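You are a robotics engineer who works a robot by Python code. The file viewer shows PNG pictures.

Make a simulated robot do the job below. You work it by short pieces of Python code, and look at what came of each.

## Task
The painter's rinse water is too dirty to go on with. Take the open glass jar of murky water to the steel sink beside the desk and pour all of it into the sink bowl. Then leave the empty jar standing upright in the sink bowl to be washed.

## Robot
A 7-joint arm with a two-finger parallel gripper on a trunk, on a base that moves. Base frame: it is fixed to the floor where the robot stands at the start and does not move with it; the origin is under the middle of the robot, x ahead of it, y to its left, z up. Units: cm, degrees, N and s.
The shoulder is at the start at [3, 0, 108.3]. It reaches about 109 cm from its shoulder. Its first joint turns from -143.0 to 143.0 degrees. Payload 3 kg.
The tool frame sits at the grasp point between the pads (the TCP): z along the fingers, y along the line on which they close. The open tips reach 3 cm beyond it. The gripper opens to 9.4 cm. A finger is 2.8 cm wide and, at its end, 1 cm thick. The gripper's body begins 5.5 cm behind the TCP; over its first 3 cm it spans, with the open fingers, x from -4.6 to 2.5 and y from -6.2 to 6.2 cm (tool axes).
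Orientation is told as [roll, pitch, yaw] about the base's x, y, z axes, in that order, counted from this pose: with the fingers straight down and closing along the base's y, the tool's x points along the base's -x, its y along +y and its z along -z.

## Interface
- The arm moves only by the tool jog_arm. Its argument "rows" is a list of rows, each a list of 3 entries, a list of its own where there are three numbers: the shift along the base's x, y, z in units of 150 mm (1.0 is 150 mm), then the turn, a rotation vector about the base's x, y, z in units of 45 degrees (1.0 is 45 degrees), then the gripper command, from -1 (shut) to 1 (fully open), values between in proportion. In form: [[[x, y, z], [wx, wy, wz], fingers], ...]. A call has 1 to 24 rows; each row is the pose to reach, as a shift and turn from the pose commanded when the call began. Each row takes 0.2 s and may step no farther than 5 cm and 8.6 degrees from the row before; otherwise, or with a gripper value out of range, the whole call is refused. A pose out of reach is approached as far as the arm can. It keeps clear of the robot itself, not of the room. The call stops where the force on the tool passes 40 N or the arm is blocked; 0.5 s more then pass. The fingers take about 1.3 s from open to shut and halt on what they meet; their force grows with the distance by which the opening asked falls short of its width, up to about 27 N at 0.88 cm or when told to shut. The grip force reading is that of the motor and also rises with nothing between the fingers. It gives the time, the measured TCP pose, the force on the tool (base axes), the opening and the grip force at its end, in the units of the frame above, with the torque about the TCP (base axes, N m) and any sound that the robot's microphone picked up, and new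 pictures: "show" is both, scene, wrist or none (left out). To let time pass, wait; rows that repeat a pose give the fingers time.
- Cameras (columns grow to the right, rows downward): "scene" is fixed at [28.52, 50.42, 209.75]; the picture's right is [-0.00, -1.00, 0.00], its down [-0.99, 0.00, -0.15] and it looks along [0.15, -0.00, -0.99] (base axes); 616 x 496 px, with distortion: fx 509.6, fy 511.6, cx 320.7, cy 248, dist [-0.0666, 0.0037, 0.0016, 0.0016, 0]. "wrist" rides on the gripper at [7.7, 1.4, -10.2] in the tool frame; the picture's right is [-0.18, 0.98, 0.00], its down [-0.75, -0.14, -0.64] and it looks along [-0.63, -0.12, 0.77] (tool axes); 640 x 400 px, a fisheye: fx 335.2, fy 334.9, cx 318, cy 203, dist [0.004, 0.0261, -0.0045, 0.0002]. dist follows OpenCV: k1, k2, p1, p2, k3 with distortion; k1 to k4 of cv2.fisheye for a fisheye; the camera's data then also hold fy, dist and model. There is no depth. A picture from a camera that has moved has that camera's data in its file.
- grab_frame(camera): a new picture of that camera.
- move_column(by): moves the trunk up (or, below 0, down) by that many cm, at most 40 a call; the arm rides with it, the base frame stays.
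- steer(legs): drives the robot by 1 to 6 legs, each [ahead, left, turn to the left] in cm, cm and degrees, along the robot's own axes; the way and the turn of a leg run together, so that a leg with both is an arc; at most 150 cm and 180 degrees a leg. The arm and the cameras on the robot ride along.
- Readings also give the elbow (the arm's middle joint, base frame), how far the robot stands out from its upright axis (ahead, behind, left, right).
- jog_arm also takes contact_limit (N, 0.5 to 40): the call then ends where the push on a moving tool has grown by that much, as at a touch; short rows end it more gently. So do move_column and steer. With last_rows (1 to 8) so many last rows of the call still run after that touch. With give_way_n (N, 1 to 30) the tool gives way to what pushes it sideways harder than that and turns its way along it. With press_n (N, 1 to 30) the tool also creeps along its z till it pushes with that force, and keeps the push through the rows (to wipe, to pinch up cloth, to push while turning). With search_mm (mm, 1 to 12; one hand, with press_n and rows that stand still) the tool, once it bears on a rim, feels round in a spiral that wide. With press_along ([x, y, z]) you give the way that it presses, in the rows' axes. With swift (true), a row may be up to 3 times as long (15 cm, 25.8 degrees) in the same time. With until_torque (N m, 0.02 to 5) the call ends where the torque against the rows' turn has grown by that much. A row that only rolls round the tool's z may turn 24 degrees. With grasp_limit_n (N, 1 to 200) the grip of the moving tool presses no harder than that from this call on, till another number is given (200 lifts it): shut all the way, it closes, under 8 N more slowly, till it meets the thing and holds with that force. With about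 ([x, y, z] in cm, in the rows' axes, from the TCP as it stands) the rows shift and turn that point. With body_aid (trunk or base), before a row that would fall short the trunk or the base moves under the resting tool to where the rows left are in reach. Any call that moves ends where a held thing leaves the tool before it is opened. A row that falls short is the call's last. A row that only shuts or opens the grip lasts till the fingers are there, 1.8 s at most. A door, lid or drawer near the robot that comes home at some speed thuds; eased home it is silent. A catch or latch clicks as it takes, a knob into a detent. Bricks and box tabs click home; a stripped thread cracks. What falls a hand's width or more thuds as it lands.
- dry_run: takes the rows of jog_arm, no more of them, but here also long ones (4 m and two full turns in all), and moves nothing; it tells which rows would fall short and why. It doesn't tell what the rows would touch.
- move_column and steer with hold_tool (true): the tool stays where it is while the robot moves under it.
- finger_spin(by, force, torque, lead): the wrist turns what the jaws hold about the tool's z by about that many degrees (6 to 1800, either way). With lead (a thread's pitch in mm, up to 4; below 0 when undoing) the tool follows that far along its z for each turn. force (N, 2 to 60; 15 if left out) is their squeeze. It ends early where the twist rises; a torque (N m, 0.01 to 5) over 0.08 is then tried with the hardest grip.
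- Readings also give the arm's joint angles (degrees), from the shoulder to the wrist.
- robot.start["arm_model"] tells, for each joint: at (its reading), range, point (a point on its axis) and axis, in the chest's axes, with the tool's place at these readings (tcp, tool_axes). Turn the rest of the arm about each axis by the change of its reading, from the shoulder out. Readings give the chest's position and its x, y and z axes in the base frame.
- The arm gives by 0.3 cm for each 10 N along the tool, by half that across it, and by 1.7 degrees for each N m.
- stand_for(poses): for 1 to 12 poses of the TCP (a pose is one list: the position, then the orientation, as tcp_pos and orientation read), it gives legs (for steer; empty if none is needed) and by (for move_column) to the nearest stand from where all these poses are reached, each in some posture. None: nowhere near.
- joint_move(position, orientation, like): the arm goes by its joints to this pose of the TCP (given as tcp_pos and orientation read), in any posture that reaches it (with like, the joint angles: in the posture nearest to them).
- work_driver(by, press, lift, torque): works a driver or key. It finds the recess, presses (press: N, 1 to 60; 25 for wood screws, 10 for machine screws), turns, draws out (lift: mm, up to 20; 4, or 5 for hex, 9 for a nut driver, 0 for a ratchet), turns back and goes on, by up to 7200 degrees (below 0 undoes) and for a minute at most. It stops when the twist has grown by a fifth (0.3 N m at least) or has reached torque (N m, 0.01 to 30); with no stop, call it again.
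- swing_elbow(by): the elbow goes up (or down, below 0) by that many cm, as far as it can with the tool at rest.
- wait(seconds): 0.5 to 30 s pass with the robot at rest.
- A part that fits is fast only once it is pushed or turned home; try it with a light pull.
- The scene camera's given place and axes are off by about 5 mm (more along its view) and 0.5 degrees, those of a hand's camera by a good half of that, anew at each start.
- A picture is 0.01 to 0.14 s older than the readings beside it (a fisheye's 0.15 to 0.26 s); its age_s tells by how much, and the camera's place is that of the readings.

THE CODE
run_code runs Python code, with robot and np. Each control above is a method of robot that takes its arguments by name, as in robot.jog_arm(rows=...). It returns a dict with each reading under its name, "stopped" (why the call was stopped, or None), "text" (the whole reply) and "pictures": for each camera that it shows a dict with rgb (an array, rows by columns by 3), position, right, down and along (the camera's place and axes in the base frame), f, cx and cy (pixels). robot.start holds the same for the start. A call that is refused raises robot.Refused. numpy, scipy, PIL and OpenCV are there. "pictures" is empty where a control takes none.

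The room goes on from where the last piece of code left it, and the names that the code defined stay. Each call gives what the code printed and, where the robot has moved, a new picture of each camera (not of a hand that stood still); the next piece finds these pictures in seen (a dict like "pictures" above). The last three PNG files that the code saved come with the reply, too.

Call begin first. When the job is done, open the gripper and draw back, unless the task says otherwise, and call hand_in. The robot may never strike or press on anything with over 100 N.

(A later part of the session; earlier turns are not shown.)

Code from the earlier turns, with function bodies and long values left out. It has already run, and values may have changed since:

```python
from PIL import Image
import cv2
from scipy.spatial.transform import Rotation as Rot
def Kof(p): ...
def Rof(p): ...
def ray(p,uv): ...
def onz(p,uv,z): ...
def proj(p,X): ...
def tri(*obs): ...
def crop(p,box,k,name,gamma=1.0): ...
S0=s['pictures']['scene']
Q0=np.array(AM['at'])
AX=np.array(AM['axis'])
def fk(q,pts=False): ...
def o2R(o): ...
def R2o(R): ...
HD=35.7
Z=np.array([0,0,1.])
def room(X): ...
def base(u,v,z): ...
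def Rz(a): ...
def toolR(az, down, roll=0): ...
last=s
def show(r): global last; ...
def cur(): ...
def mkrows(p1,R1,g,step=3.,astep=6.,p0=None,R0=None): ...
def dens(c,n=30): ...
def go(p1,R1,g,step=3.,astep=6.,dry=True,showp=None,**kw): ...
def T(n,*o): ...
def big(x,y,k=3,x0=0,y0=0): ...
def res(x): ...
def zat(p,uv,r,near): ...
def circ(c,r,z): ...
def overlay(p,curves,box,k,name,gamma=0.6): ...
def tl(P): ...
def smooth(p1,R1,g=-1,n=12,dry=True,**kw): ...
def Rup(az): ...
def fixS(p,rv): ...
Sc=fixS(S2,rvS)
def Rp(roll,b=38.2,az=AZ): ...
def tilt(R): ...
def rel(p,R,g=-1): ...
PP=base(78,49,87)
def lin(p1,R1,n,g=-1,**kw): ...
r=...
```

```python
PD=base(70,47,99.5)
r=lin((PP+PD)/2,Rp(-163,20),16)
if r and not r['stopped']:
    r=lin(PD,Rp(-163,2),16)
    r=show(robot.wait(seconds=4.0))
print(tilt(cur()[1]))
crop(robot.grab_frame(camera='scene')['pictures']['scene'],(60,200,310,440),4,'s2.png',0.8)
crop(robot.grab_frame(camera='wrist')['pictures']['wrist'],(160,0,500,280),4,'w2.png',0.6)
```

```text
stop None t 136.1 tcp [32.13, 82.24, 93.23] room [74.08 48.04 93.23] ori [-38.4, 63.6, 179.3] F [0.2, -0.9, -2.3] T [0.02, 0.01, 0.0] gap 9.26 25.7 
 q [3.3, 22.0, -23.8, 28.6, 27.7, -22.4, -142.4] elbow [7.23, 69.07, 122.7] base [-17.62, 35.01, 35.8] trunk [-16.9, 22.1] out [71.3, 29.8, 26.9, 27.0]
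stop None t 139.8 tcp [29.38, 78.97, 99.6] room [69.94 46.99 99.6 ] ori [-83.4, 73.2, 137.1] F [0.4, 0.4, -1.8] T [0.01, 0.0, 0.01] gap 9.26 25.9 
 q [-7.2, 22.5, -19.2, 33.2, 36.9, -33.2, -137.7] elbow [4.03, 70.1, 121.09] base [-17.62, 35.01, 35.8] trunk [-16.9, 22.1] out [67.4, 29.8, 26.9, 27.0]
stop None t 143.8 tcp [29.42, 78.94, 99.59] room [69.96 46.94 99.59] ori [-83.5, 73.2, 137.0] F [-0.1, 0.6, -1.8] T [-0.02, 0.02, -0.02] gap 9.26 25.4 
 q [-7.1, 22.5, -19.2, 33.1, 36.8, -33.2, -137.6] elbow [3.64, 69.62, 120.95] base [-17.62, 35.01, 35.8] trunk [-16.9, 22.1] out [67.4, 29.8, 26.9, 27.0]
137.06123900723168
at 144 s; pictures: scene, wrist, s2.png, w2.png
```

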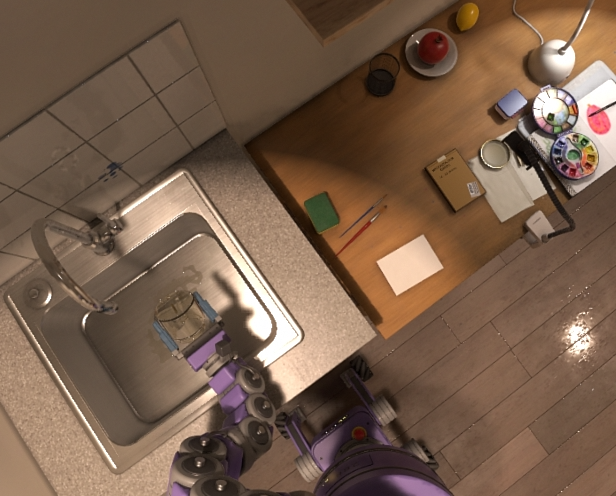

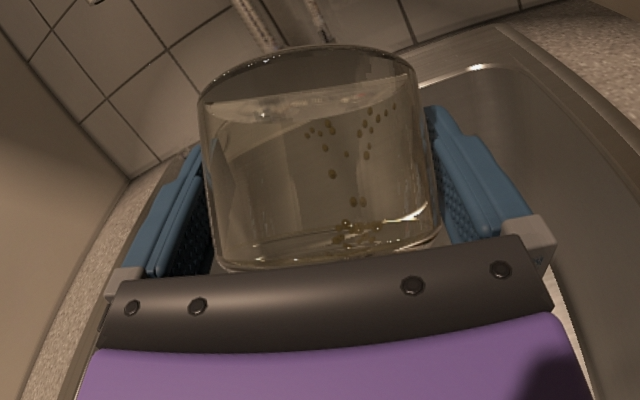

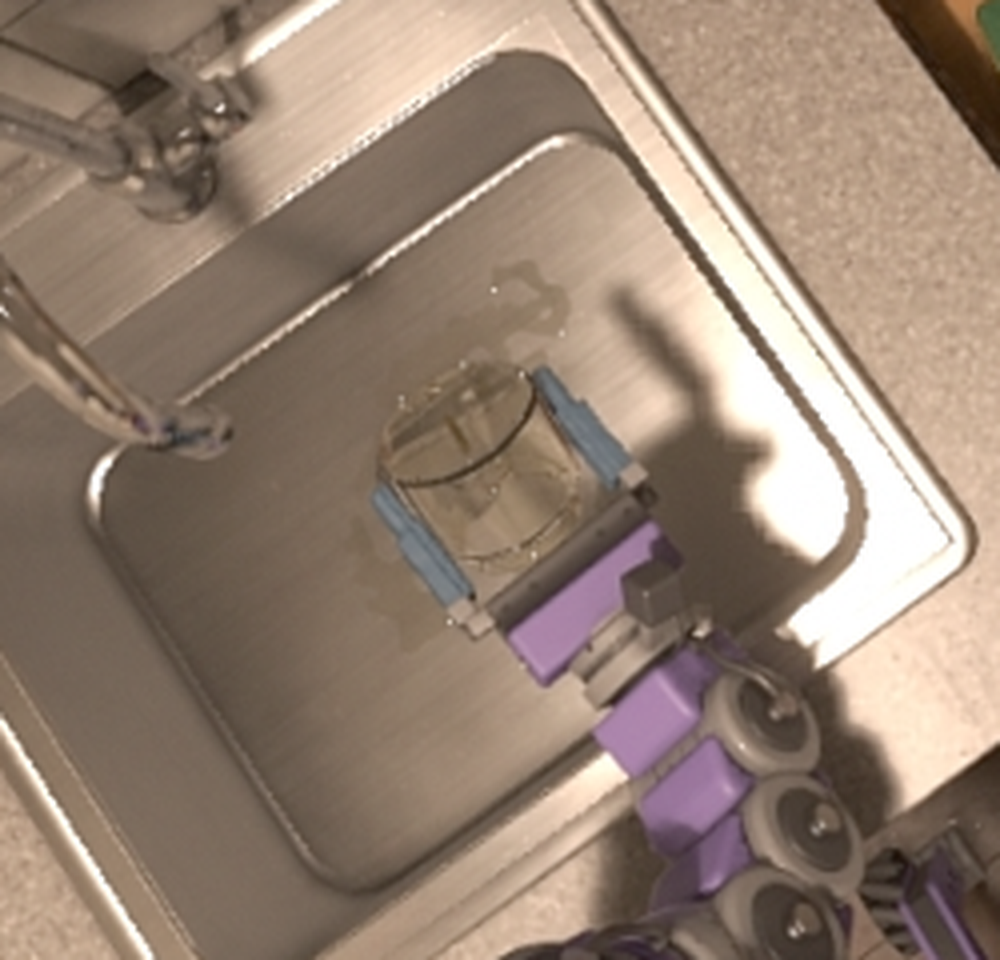

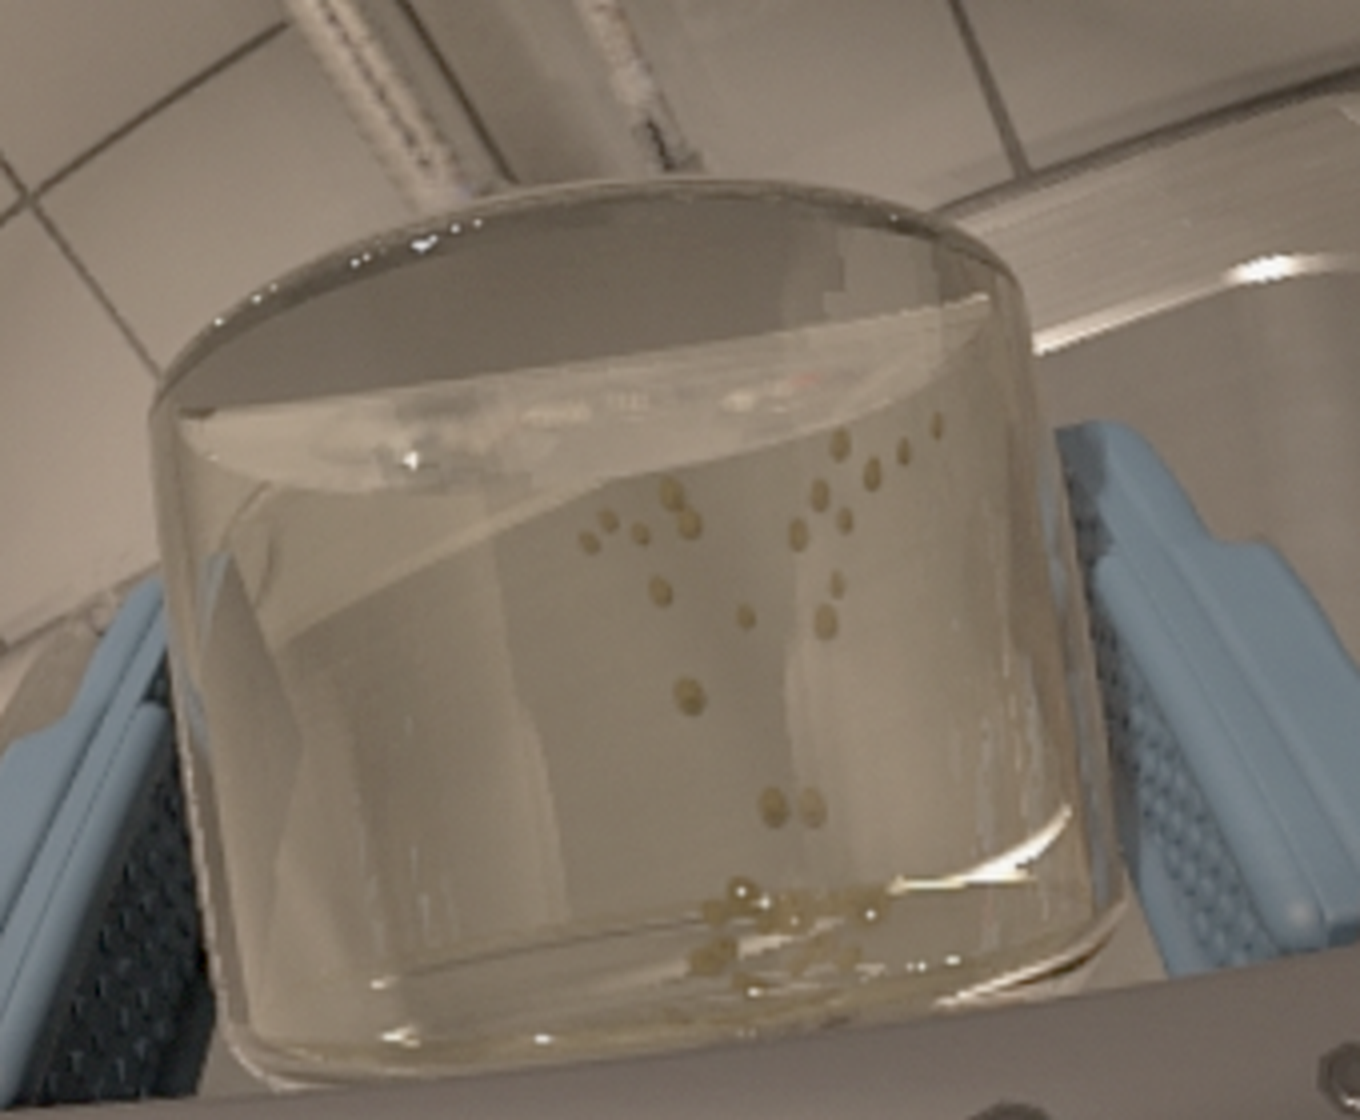

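```python
r=lin(base(70,47,101),Rp(-175,-2),8)
r=show(robot.wait(seconds=8.0));print(tilt(cur()[1]))
crop(robot.grab_frame(camera='wrist')['pictures']['wrist'],(160,0,500,280),3,'w1.png',0.6)
r=lin((PP+PD)/2+Z*1,Rp(-163,20),14)
if r and not r['stopped']: r=lin(PP+Z*1,Rp(-163),14)
if r and not r['stopped']: r=lin(PP+Z*1,Rp(-80),16)
if r and not r['stopped']: r=lin(PP,Rup(5),16)
r=show(robot.wait(seconds=2.0));print(tilt(cur()[1]))
W14=robot.grab_frame(camera='wrist')['pictures']['wrist']
crop(W14,(0,0,640,400),3,'w2.png',0.55)
```

```text
stop None t 146.0 tcp [29.53, 79.07, 101.06] room [ 70.12  46.98 101.06] ori [-112.4, 84.5, 108.5] F [0.6, 0.0, -1.5] T [0.01, 0.0, -0.03] gap 9.26 25.6 
 q [-4.1, 23.3, -26.2, 32.4, 48.4, -32.7, -144.4] elbow [1.55, 70.02, 119.54] base [-17.62, 35.01, 35.8] trunk [-16.9, 22.1] out [67.5, 29.8, 26.9, 27.0]
stop None t 154.0 tcp [29.52, 79.06, 101.05] room [ 70.11  46.98 101.05] ori [-112.2, 84.4, 108.6] F [0.8, -0.2, -1.9] T [-0.03, -0.01, 0.01] gap 9.26 25.8 
 q [-4.1, 23.3, -26.1, 32.4, 48.4, -32.7, -144.3] elbow [1.55, 70.02, 119.54] base [-17.62, 35.01, 35.8] trunk [-17.4, 21.6] out [67.5, 29.8, 26.9, 27.0]
143.60132541214074
stop None t 157.3 tcp [31.94, 82.05, 94.21] room [73.82 47.99 94.21] ori [-38.1, 64.1, 179.4] F [1.3, 0.3, -1.9] T [0.03, 0.0, 0.01] gap 9.26 25.1 
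 q [6.7, 21.7, -29.4, 28.2, 33.3, -21.3, -139.2] elbow [5.15, 68.97, 122.99] base [-17.62, 35.01, 35.8] trunk [-17.4, 21.6] out [71.1, 29.8, 26.9, 27.0]
stop None t 160.6 tcp [35.08, 85.51, 88.05] room [78.39 48.97 88.05] ori [-20.7, 48.7, -165.8] F [0.6, -0.6, -2.3] T [-0.04, 0.04, 0.03] gap 9.26 25.8 
 q [16.0, 23.9, -26.1, 21.3, 25.3, -10.4, -154.8] elbow [12.24, 67.74, 123.16] base [-17.62, 35.01, 35.8] trunk [-17.4, 21.6] out [75.6, 29.8, 26.9, 27.0]
stop None t 164.3 tcp [34.58, 85.15, 87.89] room [77.77 48.97 87.89] ori [-51.3, -7.5, 124.6] F [0.3, 0.6, -2.4] T [-0.01, -0.01, 0.01] gap 9.26 25.2 
 q [19.2, 23.8, -29.3, 20.9, 29.0, -10.0, -72.4] elbow [11.78, 67.43, 122.98] base [-17.62, 35.0, 35.8] trunk [-17.4, 21.6] out [77.5, 29.8, 26.9, 27.0]
stop None t 167.8 tcp [34.75, 85.43, 86.92] room [78.07 49.1  86.92] ori [0.3, -52.0, 40.1] F [0.9, -0.3, -1.8] T [-0.01, 0.02, 0.01] gap 9.26 25.3 
 q [22.4, 24.5, -30.7, 19.9, 33.1, -9.7, 3.1] elbow [12.53, 66.9, 121.78] base [-17.62, 35.01, 35.8] trunk [-17.4, 21.6] out [75.5, 29.8, 26.9, 27.0]
stop None t 169.8 tcp [34.75, 85.44, 86.93] room [78.08 49.11 86.93] ori [0.1, -52.0, 40.2] F [0.1, -0.4, -2.4] T [-0.01, 0.02, 0.0] gap 9.26 25.6 
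 q [22.4, 24.5, -30.7, 19.9, 33.1, -9.7, 3.0] elbow [12.53, 66.9, 121.78] base [-17.62, 35.01, 35.8] trunk [-17.4, 21.6] out [75.6, 29.8, 26.9, 27.0]
0.20930195742998606
at 170 s; pictures: scene, wrist, w1.png, w2.png
```

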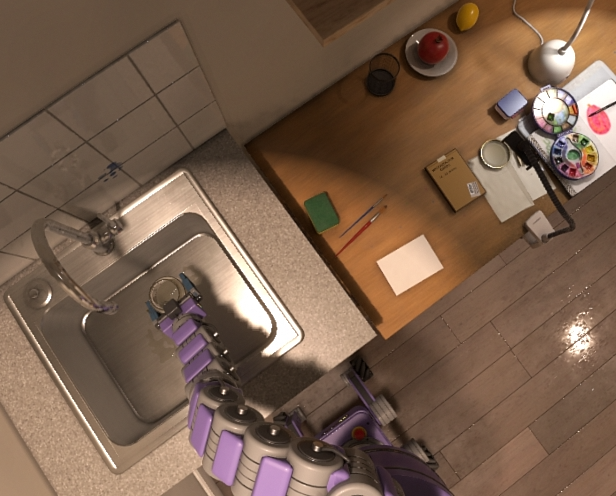

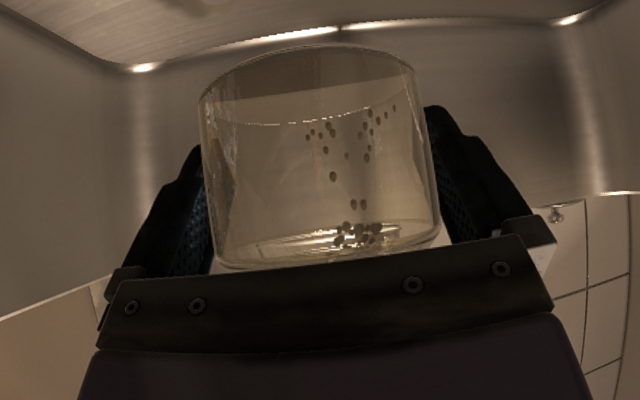

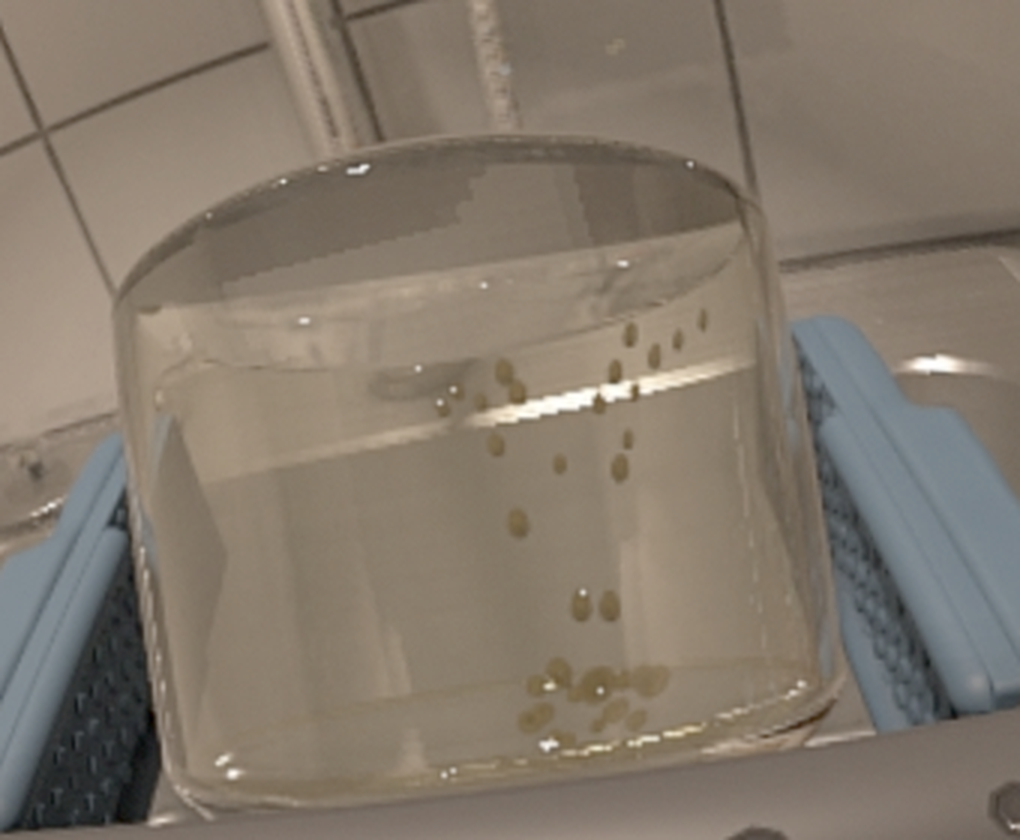

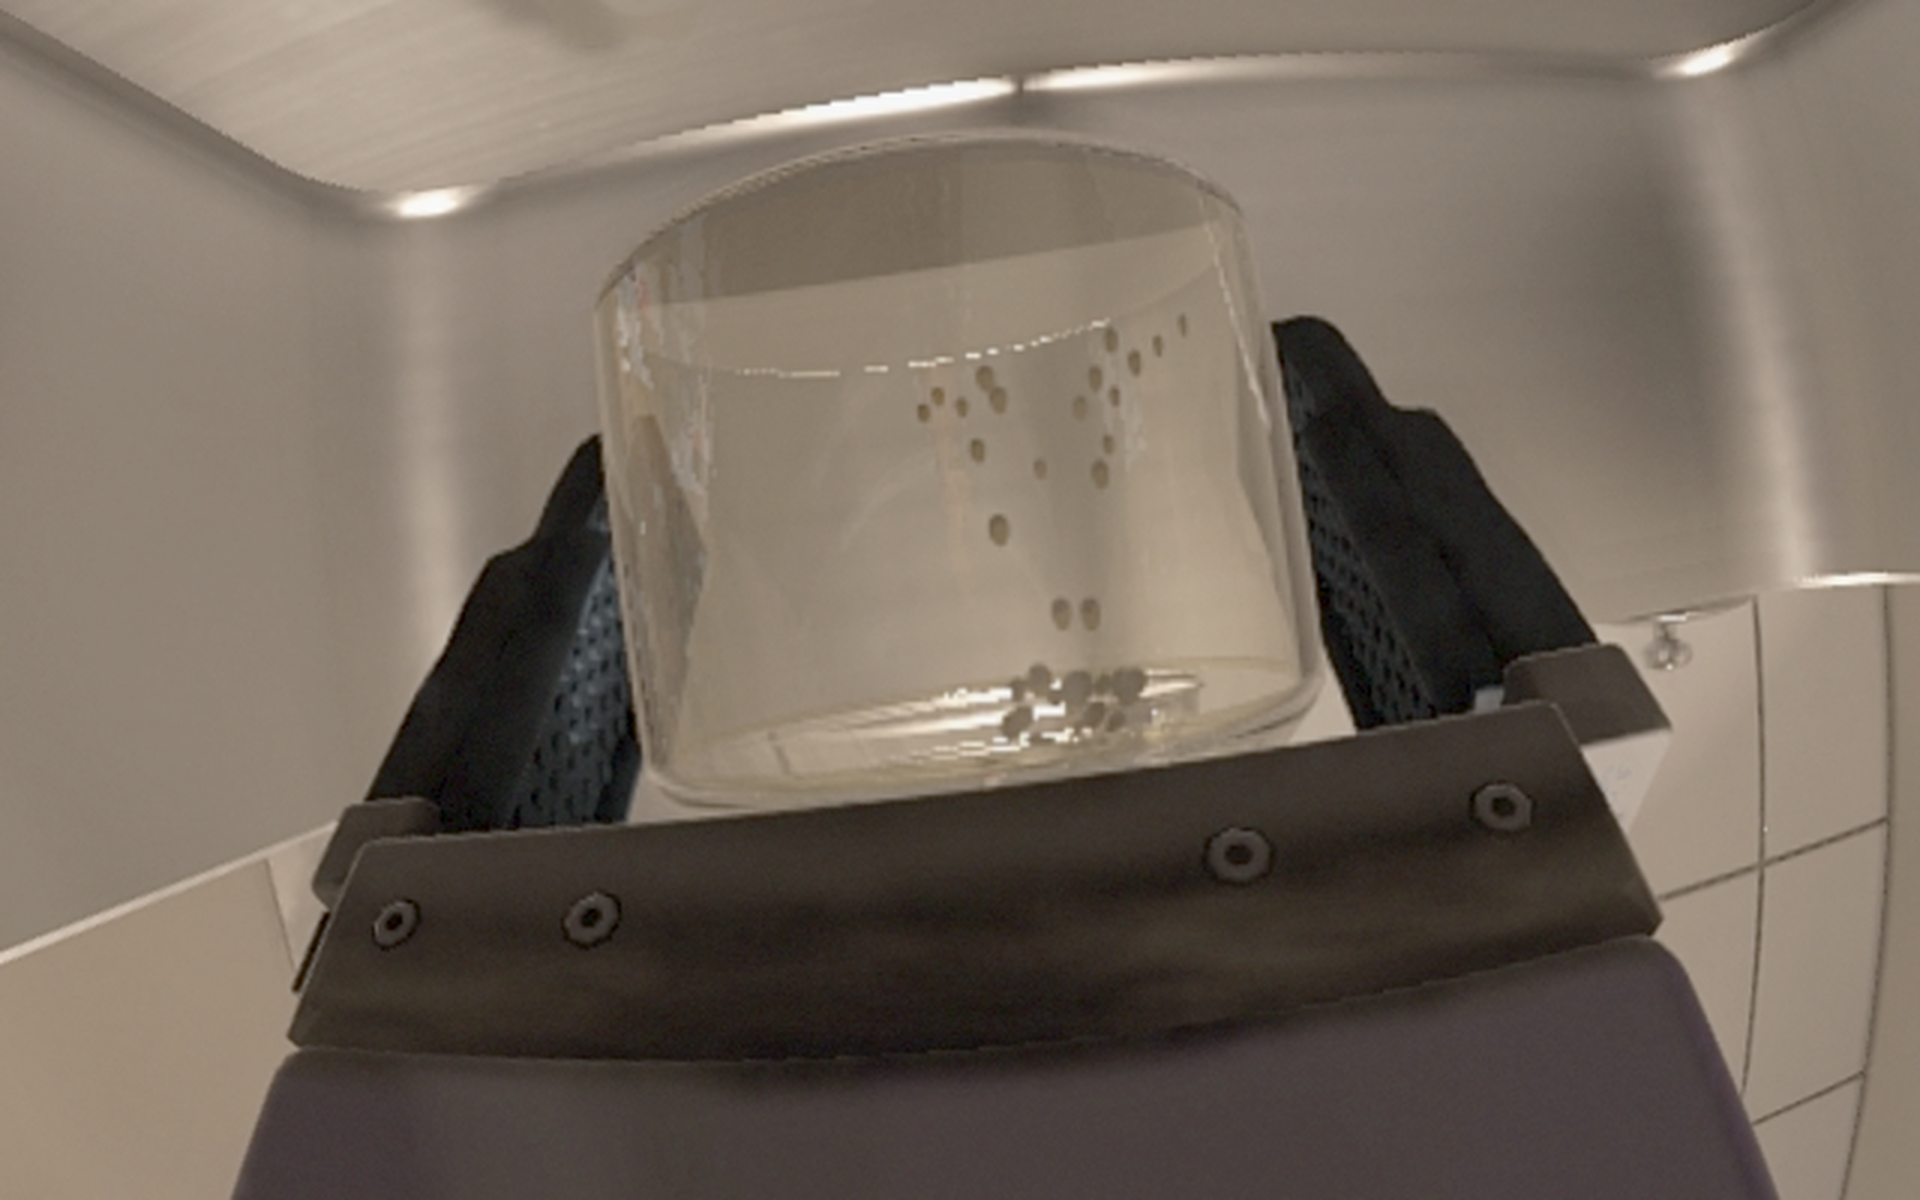

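```python
def forearm(r=None):
    r=r or last;q=r['joint angles'];R=np.eye(3)
    for i in range(4): R=R@Rot.from_rotvec(AX[i]*np.radians(q[i]-Q0[i])).as_matrix()
    d=np.array(r['chest axes']).T@R@AX[4];d/=np.linalg.norm(d)
    p,Rt=cur();w=p-19.5*Rt[:,2]
    pts=room(np.array([w-d*t for t in np.linspace(0,25,26)]+[p-Rt[:,2]*t for t in np.linspace(8,19.5,12)]))
    cl=np.hypot(pts[:,0]-55.5,pts[:,2]-90.5).min()
    print('forearm dir',room(d),'wrist',room(w),'elbow',room(r['elbow']),'axis to front rim',round(cl,1))
forearm()
r=show(robot.steer(legs=[[3,-2,0]],hold_tool=True));forearm()
r=smooth(base(82,43.5,84),Rup(0),n=12,contact_limit=6);forearm()
W15=robot.grab_frame(camera='wrist')['pictures']['wrist']
crop(robot.grab_frame(camera='scene')['pictures']['scene'],(60,200,310,440),4,'s2.png',0.8)
```

```text
forearm dir [ 0.39  0.01 -0.92] wrist [62.76 47.87 98.94] elbow [ 49.21  47.02 121.78] axis to front rim 11.1
stop None t 171.7 tcp [34.75, 85.38, 86.95] room [78.04 49.06 86.95] ori [0.1, -52.2, 40.2] F [0.4, 0.5, -1.8] T [-0.02, 0.0, -0.01] gap 9.26 25.9 
 q [18.1, 23.5, -32.7, 21.7, 35.1, -10.8, 10.3] elbow [12.11, 68.52, 122.39] base [-14.29, 35.3, 35.4] trunk [-17.6, 21.4] out [72.5, 29.2, 26.5, 26.5]
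forearm dir [ 0.35 -0.06 -0.93] wrist [62.68 47.81 98.9 ] elbow [ 49.82  48.58 122.39] axis to front rim 11.1
stop None t 175.4 tcp [41.26, 83.34, 83.99] room [82.14 43.6  83.99] ori [0.2, -51.7, 35.6] F [-0.1, 0.2, -1.8] T [-0.02, 0.03, 0.01] gap 9.26 25.6 
 q [16.8, 26.5, -22.5, 20.2, 30.0, -11.2, -2.0] elbow [19.02, 66.79, 119.34] base [-14.31, 35.32, 35.4] trunk [-17.6, 21.4] out [76.1, 29.2, 26.5, 26.5]
forearm dir [ 0.31  0.03 -0.95] wrist [66.84 43.56 96.08] elbow [ 54.42  43.14 119.34] axis to front rim 12.6
at 175 s; pictures: scene, wrist, s2.png
```

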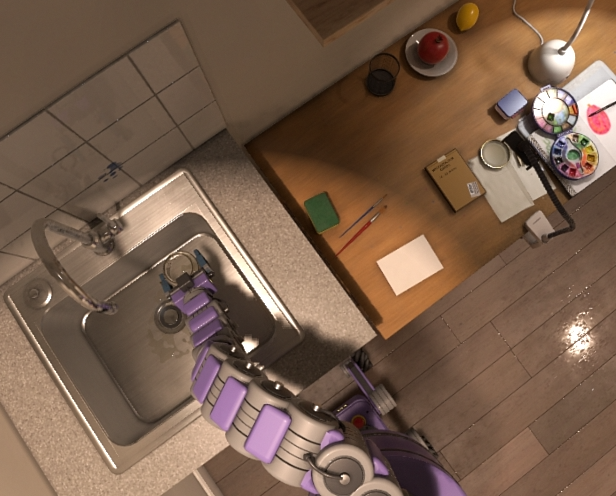

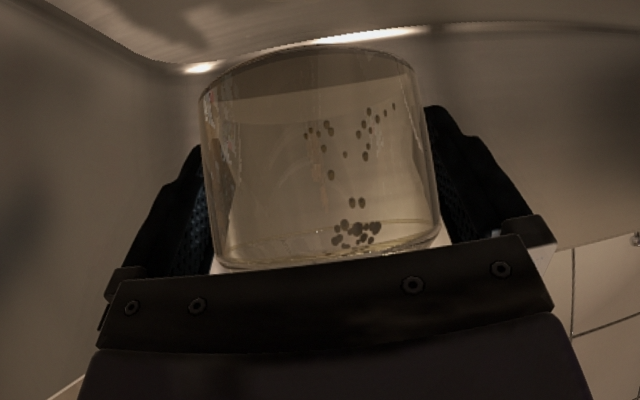

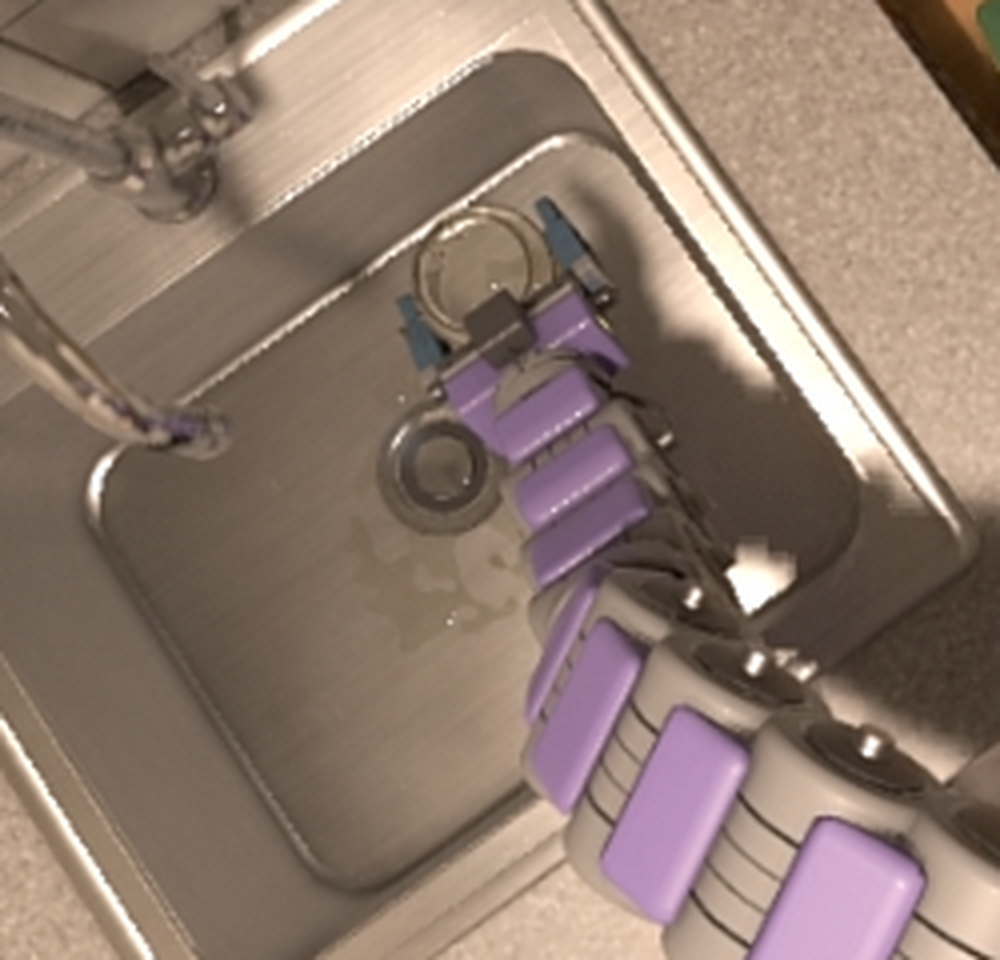

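```python
r=smooth(base(81,43,80),Rup(0),n=10,contact_limit=4);forearm()
if r and not r['stopped']:
    r=lin(base(81,43,74.5),Rup(0),24,contact_limit=3);forearm()
r=show(robot.wait(seconds=1.5))
crop(robot.grab_frame(camera='wrist')['pictures']['wrist'],(0,0,640,400),2,'w2.png',0.55)
```

```text
stop None t 178.1 tcp [40.73, 82.12, 80.01] room [81.   42.92 80.01] ori [0.2, -51.7, 35.6] F [0.1, -0.9, -2.0] T [0.01, 0.03, -0.03] gap 9.26 25.4 
 q [17.3, 28.5, -21.1, 19.8, 28.3, -12.7, -4.9] elbow [20.09, 65.8, 116.18] base [-14.31, 35.32, 35.4] trunk [-17.6, 21.4] out [75.0, 29.2, 26.5, 26.5]
forearm dir [ 0.24  0.06 -0.97] wrist [65.69 42.88 92.1 ] elbow [ 54.71  41.71 116.18] axis to front rim 10.3
stop stopped in row 10: the force on the tool changed by as much as was asked; the commanded pose now lies on the row's line, as far along as the tool got t 180.7 tcp [40.63, 82.0, 78.12] room [80.85 42.88 78.12] ori [0.2, -51.8, 35.8] F [0.1, 0.4, -1.1] T [-0.02, -0.03, -0.02] gap 9.26 25.5 
 q [16.9, 29.7, -19.8, 19.2, 27.6, -13.0, -7.4] elbow [20.85, 65.59, 114.46] base [-14.31, 35.32, 35.4] trunk [-17.5, 21.5] out [75.0, 29.2, 26.4, 26.5]
forearm dir [ 0.22  0.09 -0.97] wrist [65.52 42.79 90.18] elbow [ 55.21  41.1  114.46] axis to front rim 9.7
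stop None t 182.2 tcp [40.63, 82.01, 78.12] room [80.85 42.89 78.12] ori [0.2, -51.8, 35.8] F [-0.7, 0.8, -1.3] T [-0.05, -0.03, -0.02] gap 9.26 26.3 
 q [16.9, 29.7, -19.8, 19.2, 27.6, -13.0, -7.4] elbow [20.91, 65.5, 114.39] base [-14.31, 35.32, 35.4] trunk [-17.5, 21.5] out [75.0, 29.2, 26.5, 26.5]
at 182 s; pictures: scene, wrist, w2.png
```

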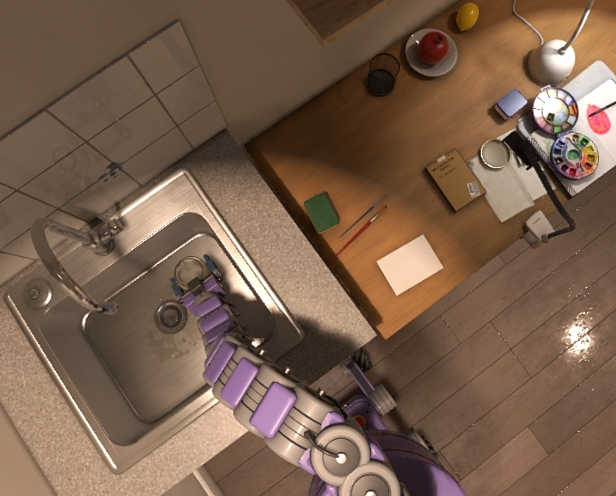

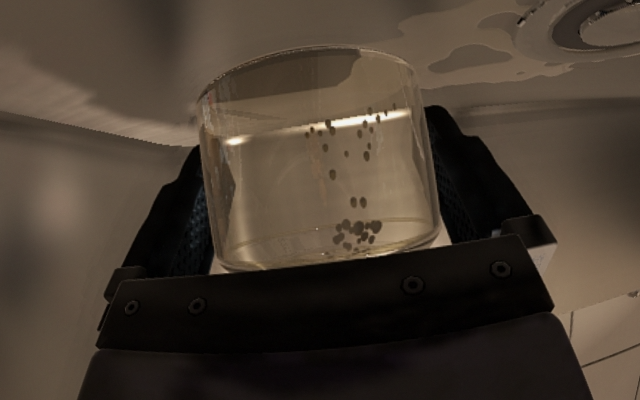

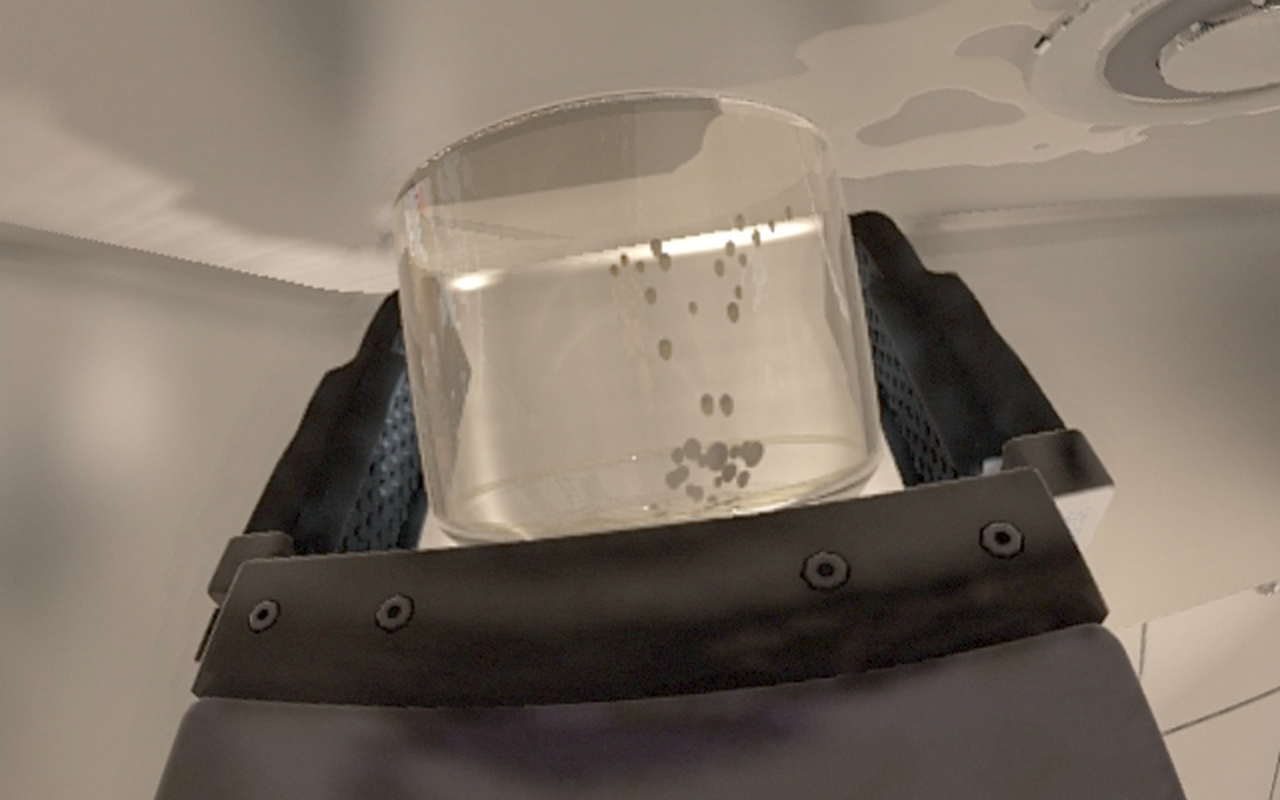

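```python
Wn=seen['wrist']
T('drain rim',(Sc,big(684,666,4,0,150)),(Wn,big(1225,35,2)))
r=show(robot.jog_arm(rows=[[[0,0,-0.15/15],[0,0,0],-1]]*3))
r=show(robot.wait(seconds=2))
```

```text
drain rim [30.94 88.88 73.71] room [76.99 54.12 73.71] [0.07, 0.07]
stop None t 182.9 tcp [40.58, 82.0, 78.12] room [80.8  42.91 78.12] ori [0.1, -51.8, 35.9] F [0.7, 0.3, 2.8] T [-0.13, -0.04, -0.02] gap 9.26 26.0 
 q [16.8, 29.7, -19.8, 19.2, 27.7, -13.0, -7.5] elbow [20.6, 65.54, 114.36] base [-14.31, 35.32, 35.4] trunk [-17.5, 21.5] out [74.9, 29.2, 26.4, 26.5]
stop None t 184.9 tcp [40.6, 81.92, 78.17] room [80.77 42.83 78.17] ori [0.1, -51.8, 35.9] F [1.0, 0.6, 2.5] T [-0.05, -0.07, 0.01] gap 9.26 25.3 
 q [16.8, 29.7, -19.8, 19.2, 27.6, -13.0, -7.5] elbow [20.63, 65.51, 114.74] base [-14.31, 35.32, 35.4] trunk [-17.5, 21.5] out [74.9, 29.2, 26.4, 26.5]
at 185 s; pictures: scene, wrist
```

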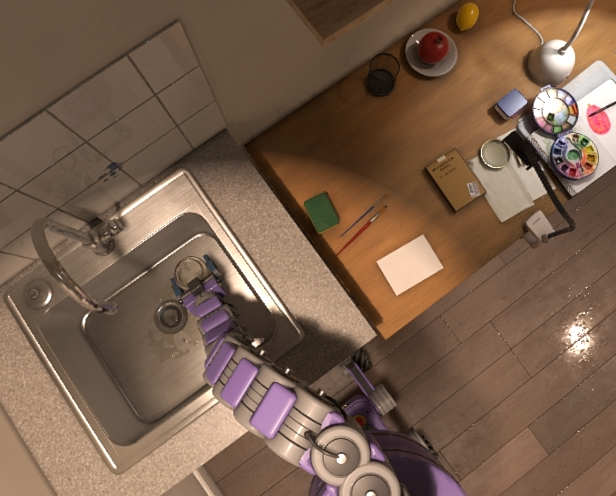

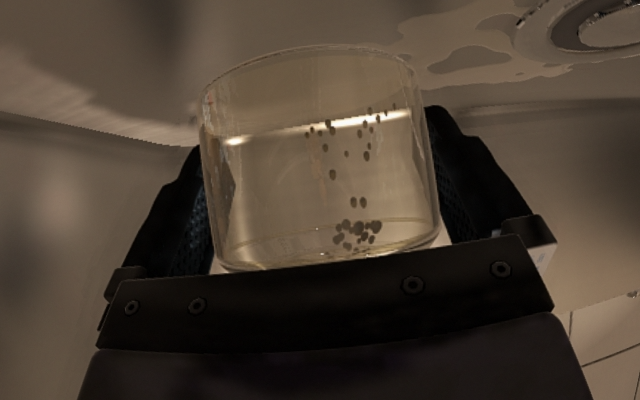

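```python
r=show(robot.jog_arm(rows=[[[0,0,0.06/15],[0,0,0],g] for g in (0.5,0.8,0.9,1,1,1,1,1)]))
p0,R0=cur();h=np.r_[R0[:2,2],0];h/=np.linalg.norm(h)
rows=[[list((-h*1.5+Z*0.3)*k/10/15),[0,0,0],1] for k in range(1,11)]
r=show(robot.jog_arm(rows=rows,contact_limit=4))
r=show(robot.wait(seconds=1))
crop(robot.grab_frame(camera='wrist')['pictures']['wrist'],(0,0,640,400),2,'w2.png',0.55)
```

```text
stop None t 187.3 tcp [40.6, 81.96, 78.04] room [80.8  42.87 78.04] ori [-0.2, -51.7, 35.9] F [0.5, 0.1, 1.2] T [-0.01, 0.0, -0.02] gap 9.39 0.1 
 q [16.7, 29.8, -19.6, 19.2, 27.7, -13.0, -7.6] elbow [20.63, 65.51, 114.74] base [-14.31, 35.32, 35.4] trunk [-17.5, 21.5] out [74.9, 29.2, 26.4, 26.5]
stop None t 189.6 tcp [39.38, 81.39, 78.28] room [79.47 43.12 78.28] ori [-0.2, -51.7, 35.9] F [-0.6, 0.6, 0.1] T [0.03, -0.03, -0.01] gap 9.39 0.1 
 q [17.0, 29.2, -21.1, 20.2, 28.1, -13.8, -4.7] elbow [19.4, 65.72, 114.72] base [-14.31, 35.32, 35.4] trunk [-17.5, 21.5] out [73.5, 29.2, 26.5, 26.5]
stop None t 190.6 tcp [39.4, 81.39, 78.29] room [79.49 43.1  78.29] ori [-0.2, -51.7, 35.9] F [-0.3, -0.2, 0.1] T [-0.01, -0.02, -0.02] gap 9.39 0.1 
 q [17.0, 29.2, -21.0, 20.2, 28.1, -13.8, -4.7] elbow [19.4, 65.72, 114.72] base [-14.31, 35.32, 35.4] trunk [-17.5, 21.5] out [73.5, 29.2, 26.5, 26.5]
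at 191 s; pictures: scene, wrist, w2.png
```

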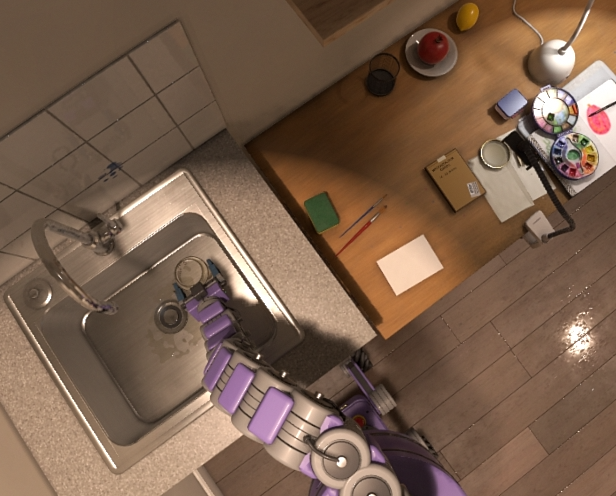

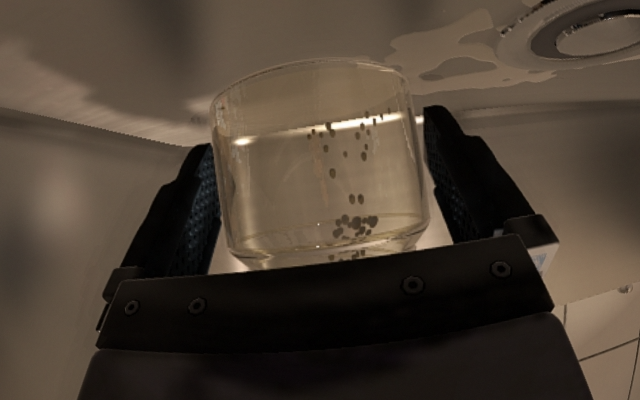

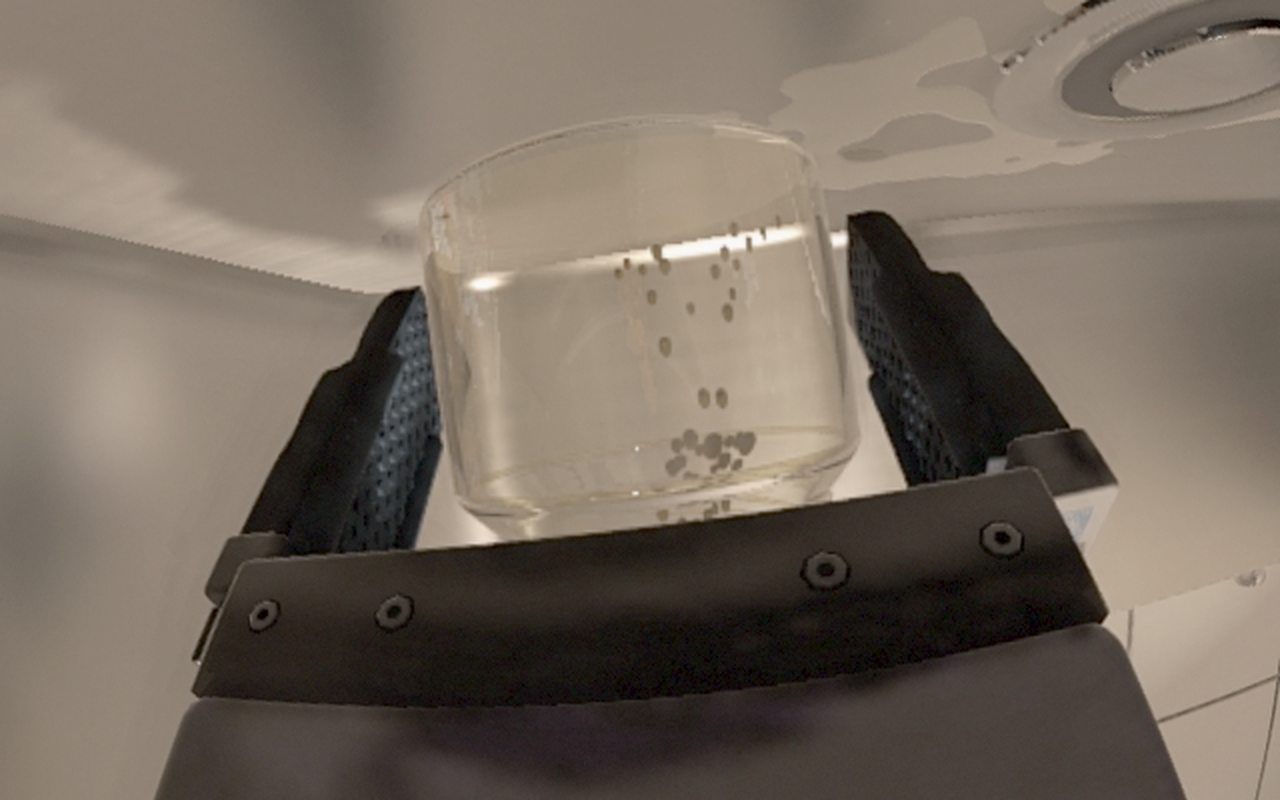

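```python
p0,R0=cur()
r=lin(p0-h*2.5+Z*4,R0,12,g=1,contact_limit=4);forearm()
if r and not r['stopped']: r=smooth(base(76,43,92),R0,g=1,n=14,contact_limit=6)
W16=robot.grab_frame(camera='wrist')['pictures']['wrist']
if r and not r['stopped']: r=smooth(base(70,41,104),R0,g=1,n=14)
if r and not r['stopped']: r=smooth(base(58,38,120),toolR(HD+10,85),g=1,n=20)
r=show(robot.wait(seconds=2))
Se=robot.grab_frame(camera='scene')['pictures']['scene'];We=robot.grab_frame(camera='wrist')['pictures']['wrist']
crop(Se,(60,200,310,440),4,'s2.png',0.8);crop(We,(0,0,640,400),2,'w2.png',0.7)
dif=np.abs(cv2.GaussianBlur(Se['rgb'],(3,3),0).astype(int)-cv2.GaussianBlur(S0['rgb'],(3,3),0)).max(2)
Image.fromarray(np.clip(dif*4,0,255).astype(np.uint8)).resize((1232,992)).save('dif.png')
```

```text
stop None t 193.5 tcp [37.33, 79.63, 82.47] room [76.78 42.88 82.47] ori [-0.1, -51.6, 35.9] F [0.7, -0.4, -0.7] T [0.01, -0.01, -0.01] gap 9.39 0.1 
 q [16.4, 25.8, -25.7, 23.2, 29.2, -14.2, 7.7] elbow [16.36, 66.63, 118.79] base [-14.31, 35.32, 35.4] trunk [-17.5, 21.5] out [71.0, 29.2, 26.5, 26.5]
forearm dir [ 0.17 -0.09 -0.98] wrist [61.5  42.86 94.58] elbow [ 52.17  44.56 118.79] axis to front rim 7.3
stop None t 198.1 tcp [36.7, 79.29, 92.0] room [76.07 42.97 92.  ] ori [-0.2, -51.6, 35.9] F [-0.4, -0.9, 0.5] T [-0.03, 0.0, -0.02] gap 9.39 0.1 
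 q [9.9, 19.9, -28.0, 26.8, 20.7, -12.6, 29.5] elbow [11.47, 68.32, 126.87] base [-14.31, 35.33, 35.4] trunk [-17.5, 21.5] out [70.2, 29.2, 26.5, 26.5]
stop None t 201.2 tcp [32.84, 74.15, 103.9] room [ 69.94  41.05 103.9 ] ori [-0.1, -51.7, 35.8] F [0.9, -0.5, -0.6] T [0.03, 0.03, 0.02] gap 9.39 0.1 
 q [-3.3, 12.6, -19.8, 33.8, 2.3, -14.5, 39.7] elbow [6.5, 66.15, 138.37] base [-14.31, 35.32, 35.4] trunk [-17.5, 21.5] out [64.1, 29.2, 26.5, 26.5]
stop None t 205.6 tcp [24.99, 64.79, 120.04] room [ 58.1   38.03 120.04] ori [0.0, -5.3, 45.8] F [-0.4, -0.1, 0.1] T [0.03, 0.03, 0.02] gap 9.39 0.0 
 q [-15.3, 4.5, 17.5, 25.1, -38.1, 20.9, 11.8] elbow [12.79, 46.37, 155.11] base [-14.3, 35.33, 35.4] trunk [-17.5, 21.5] out [53.7, 29.2, 26.4, 26.5]
stop None t 207.6 tcp [25.01, 64.77, 120.06] room [ 58.11  38.   120.06] ori [0.0, -5.4, 45.8] F [-0.6, -0.1, -0.2] T [0.03, 0.03, 0.02] gap 9.39 0.1 
 q [-15.3, 4.5, 17.5, 25.1, -38.1, 20.9, 11.7] elbow [12.79, 46.37, 155.11] base [-14.31, 35.32, 35.4] trunk [-17.5, 21.5] out [53.7, 29.2, 26.4, 26.5]
at 208 s; pictures: scene, wrist, s2.png, w2.png, dif.png
```

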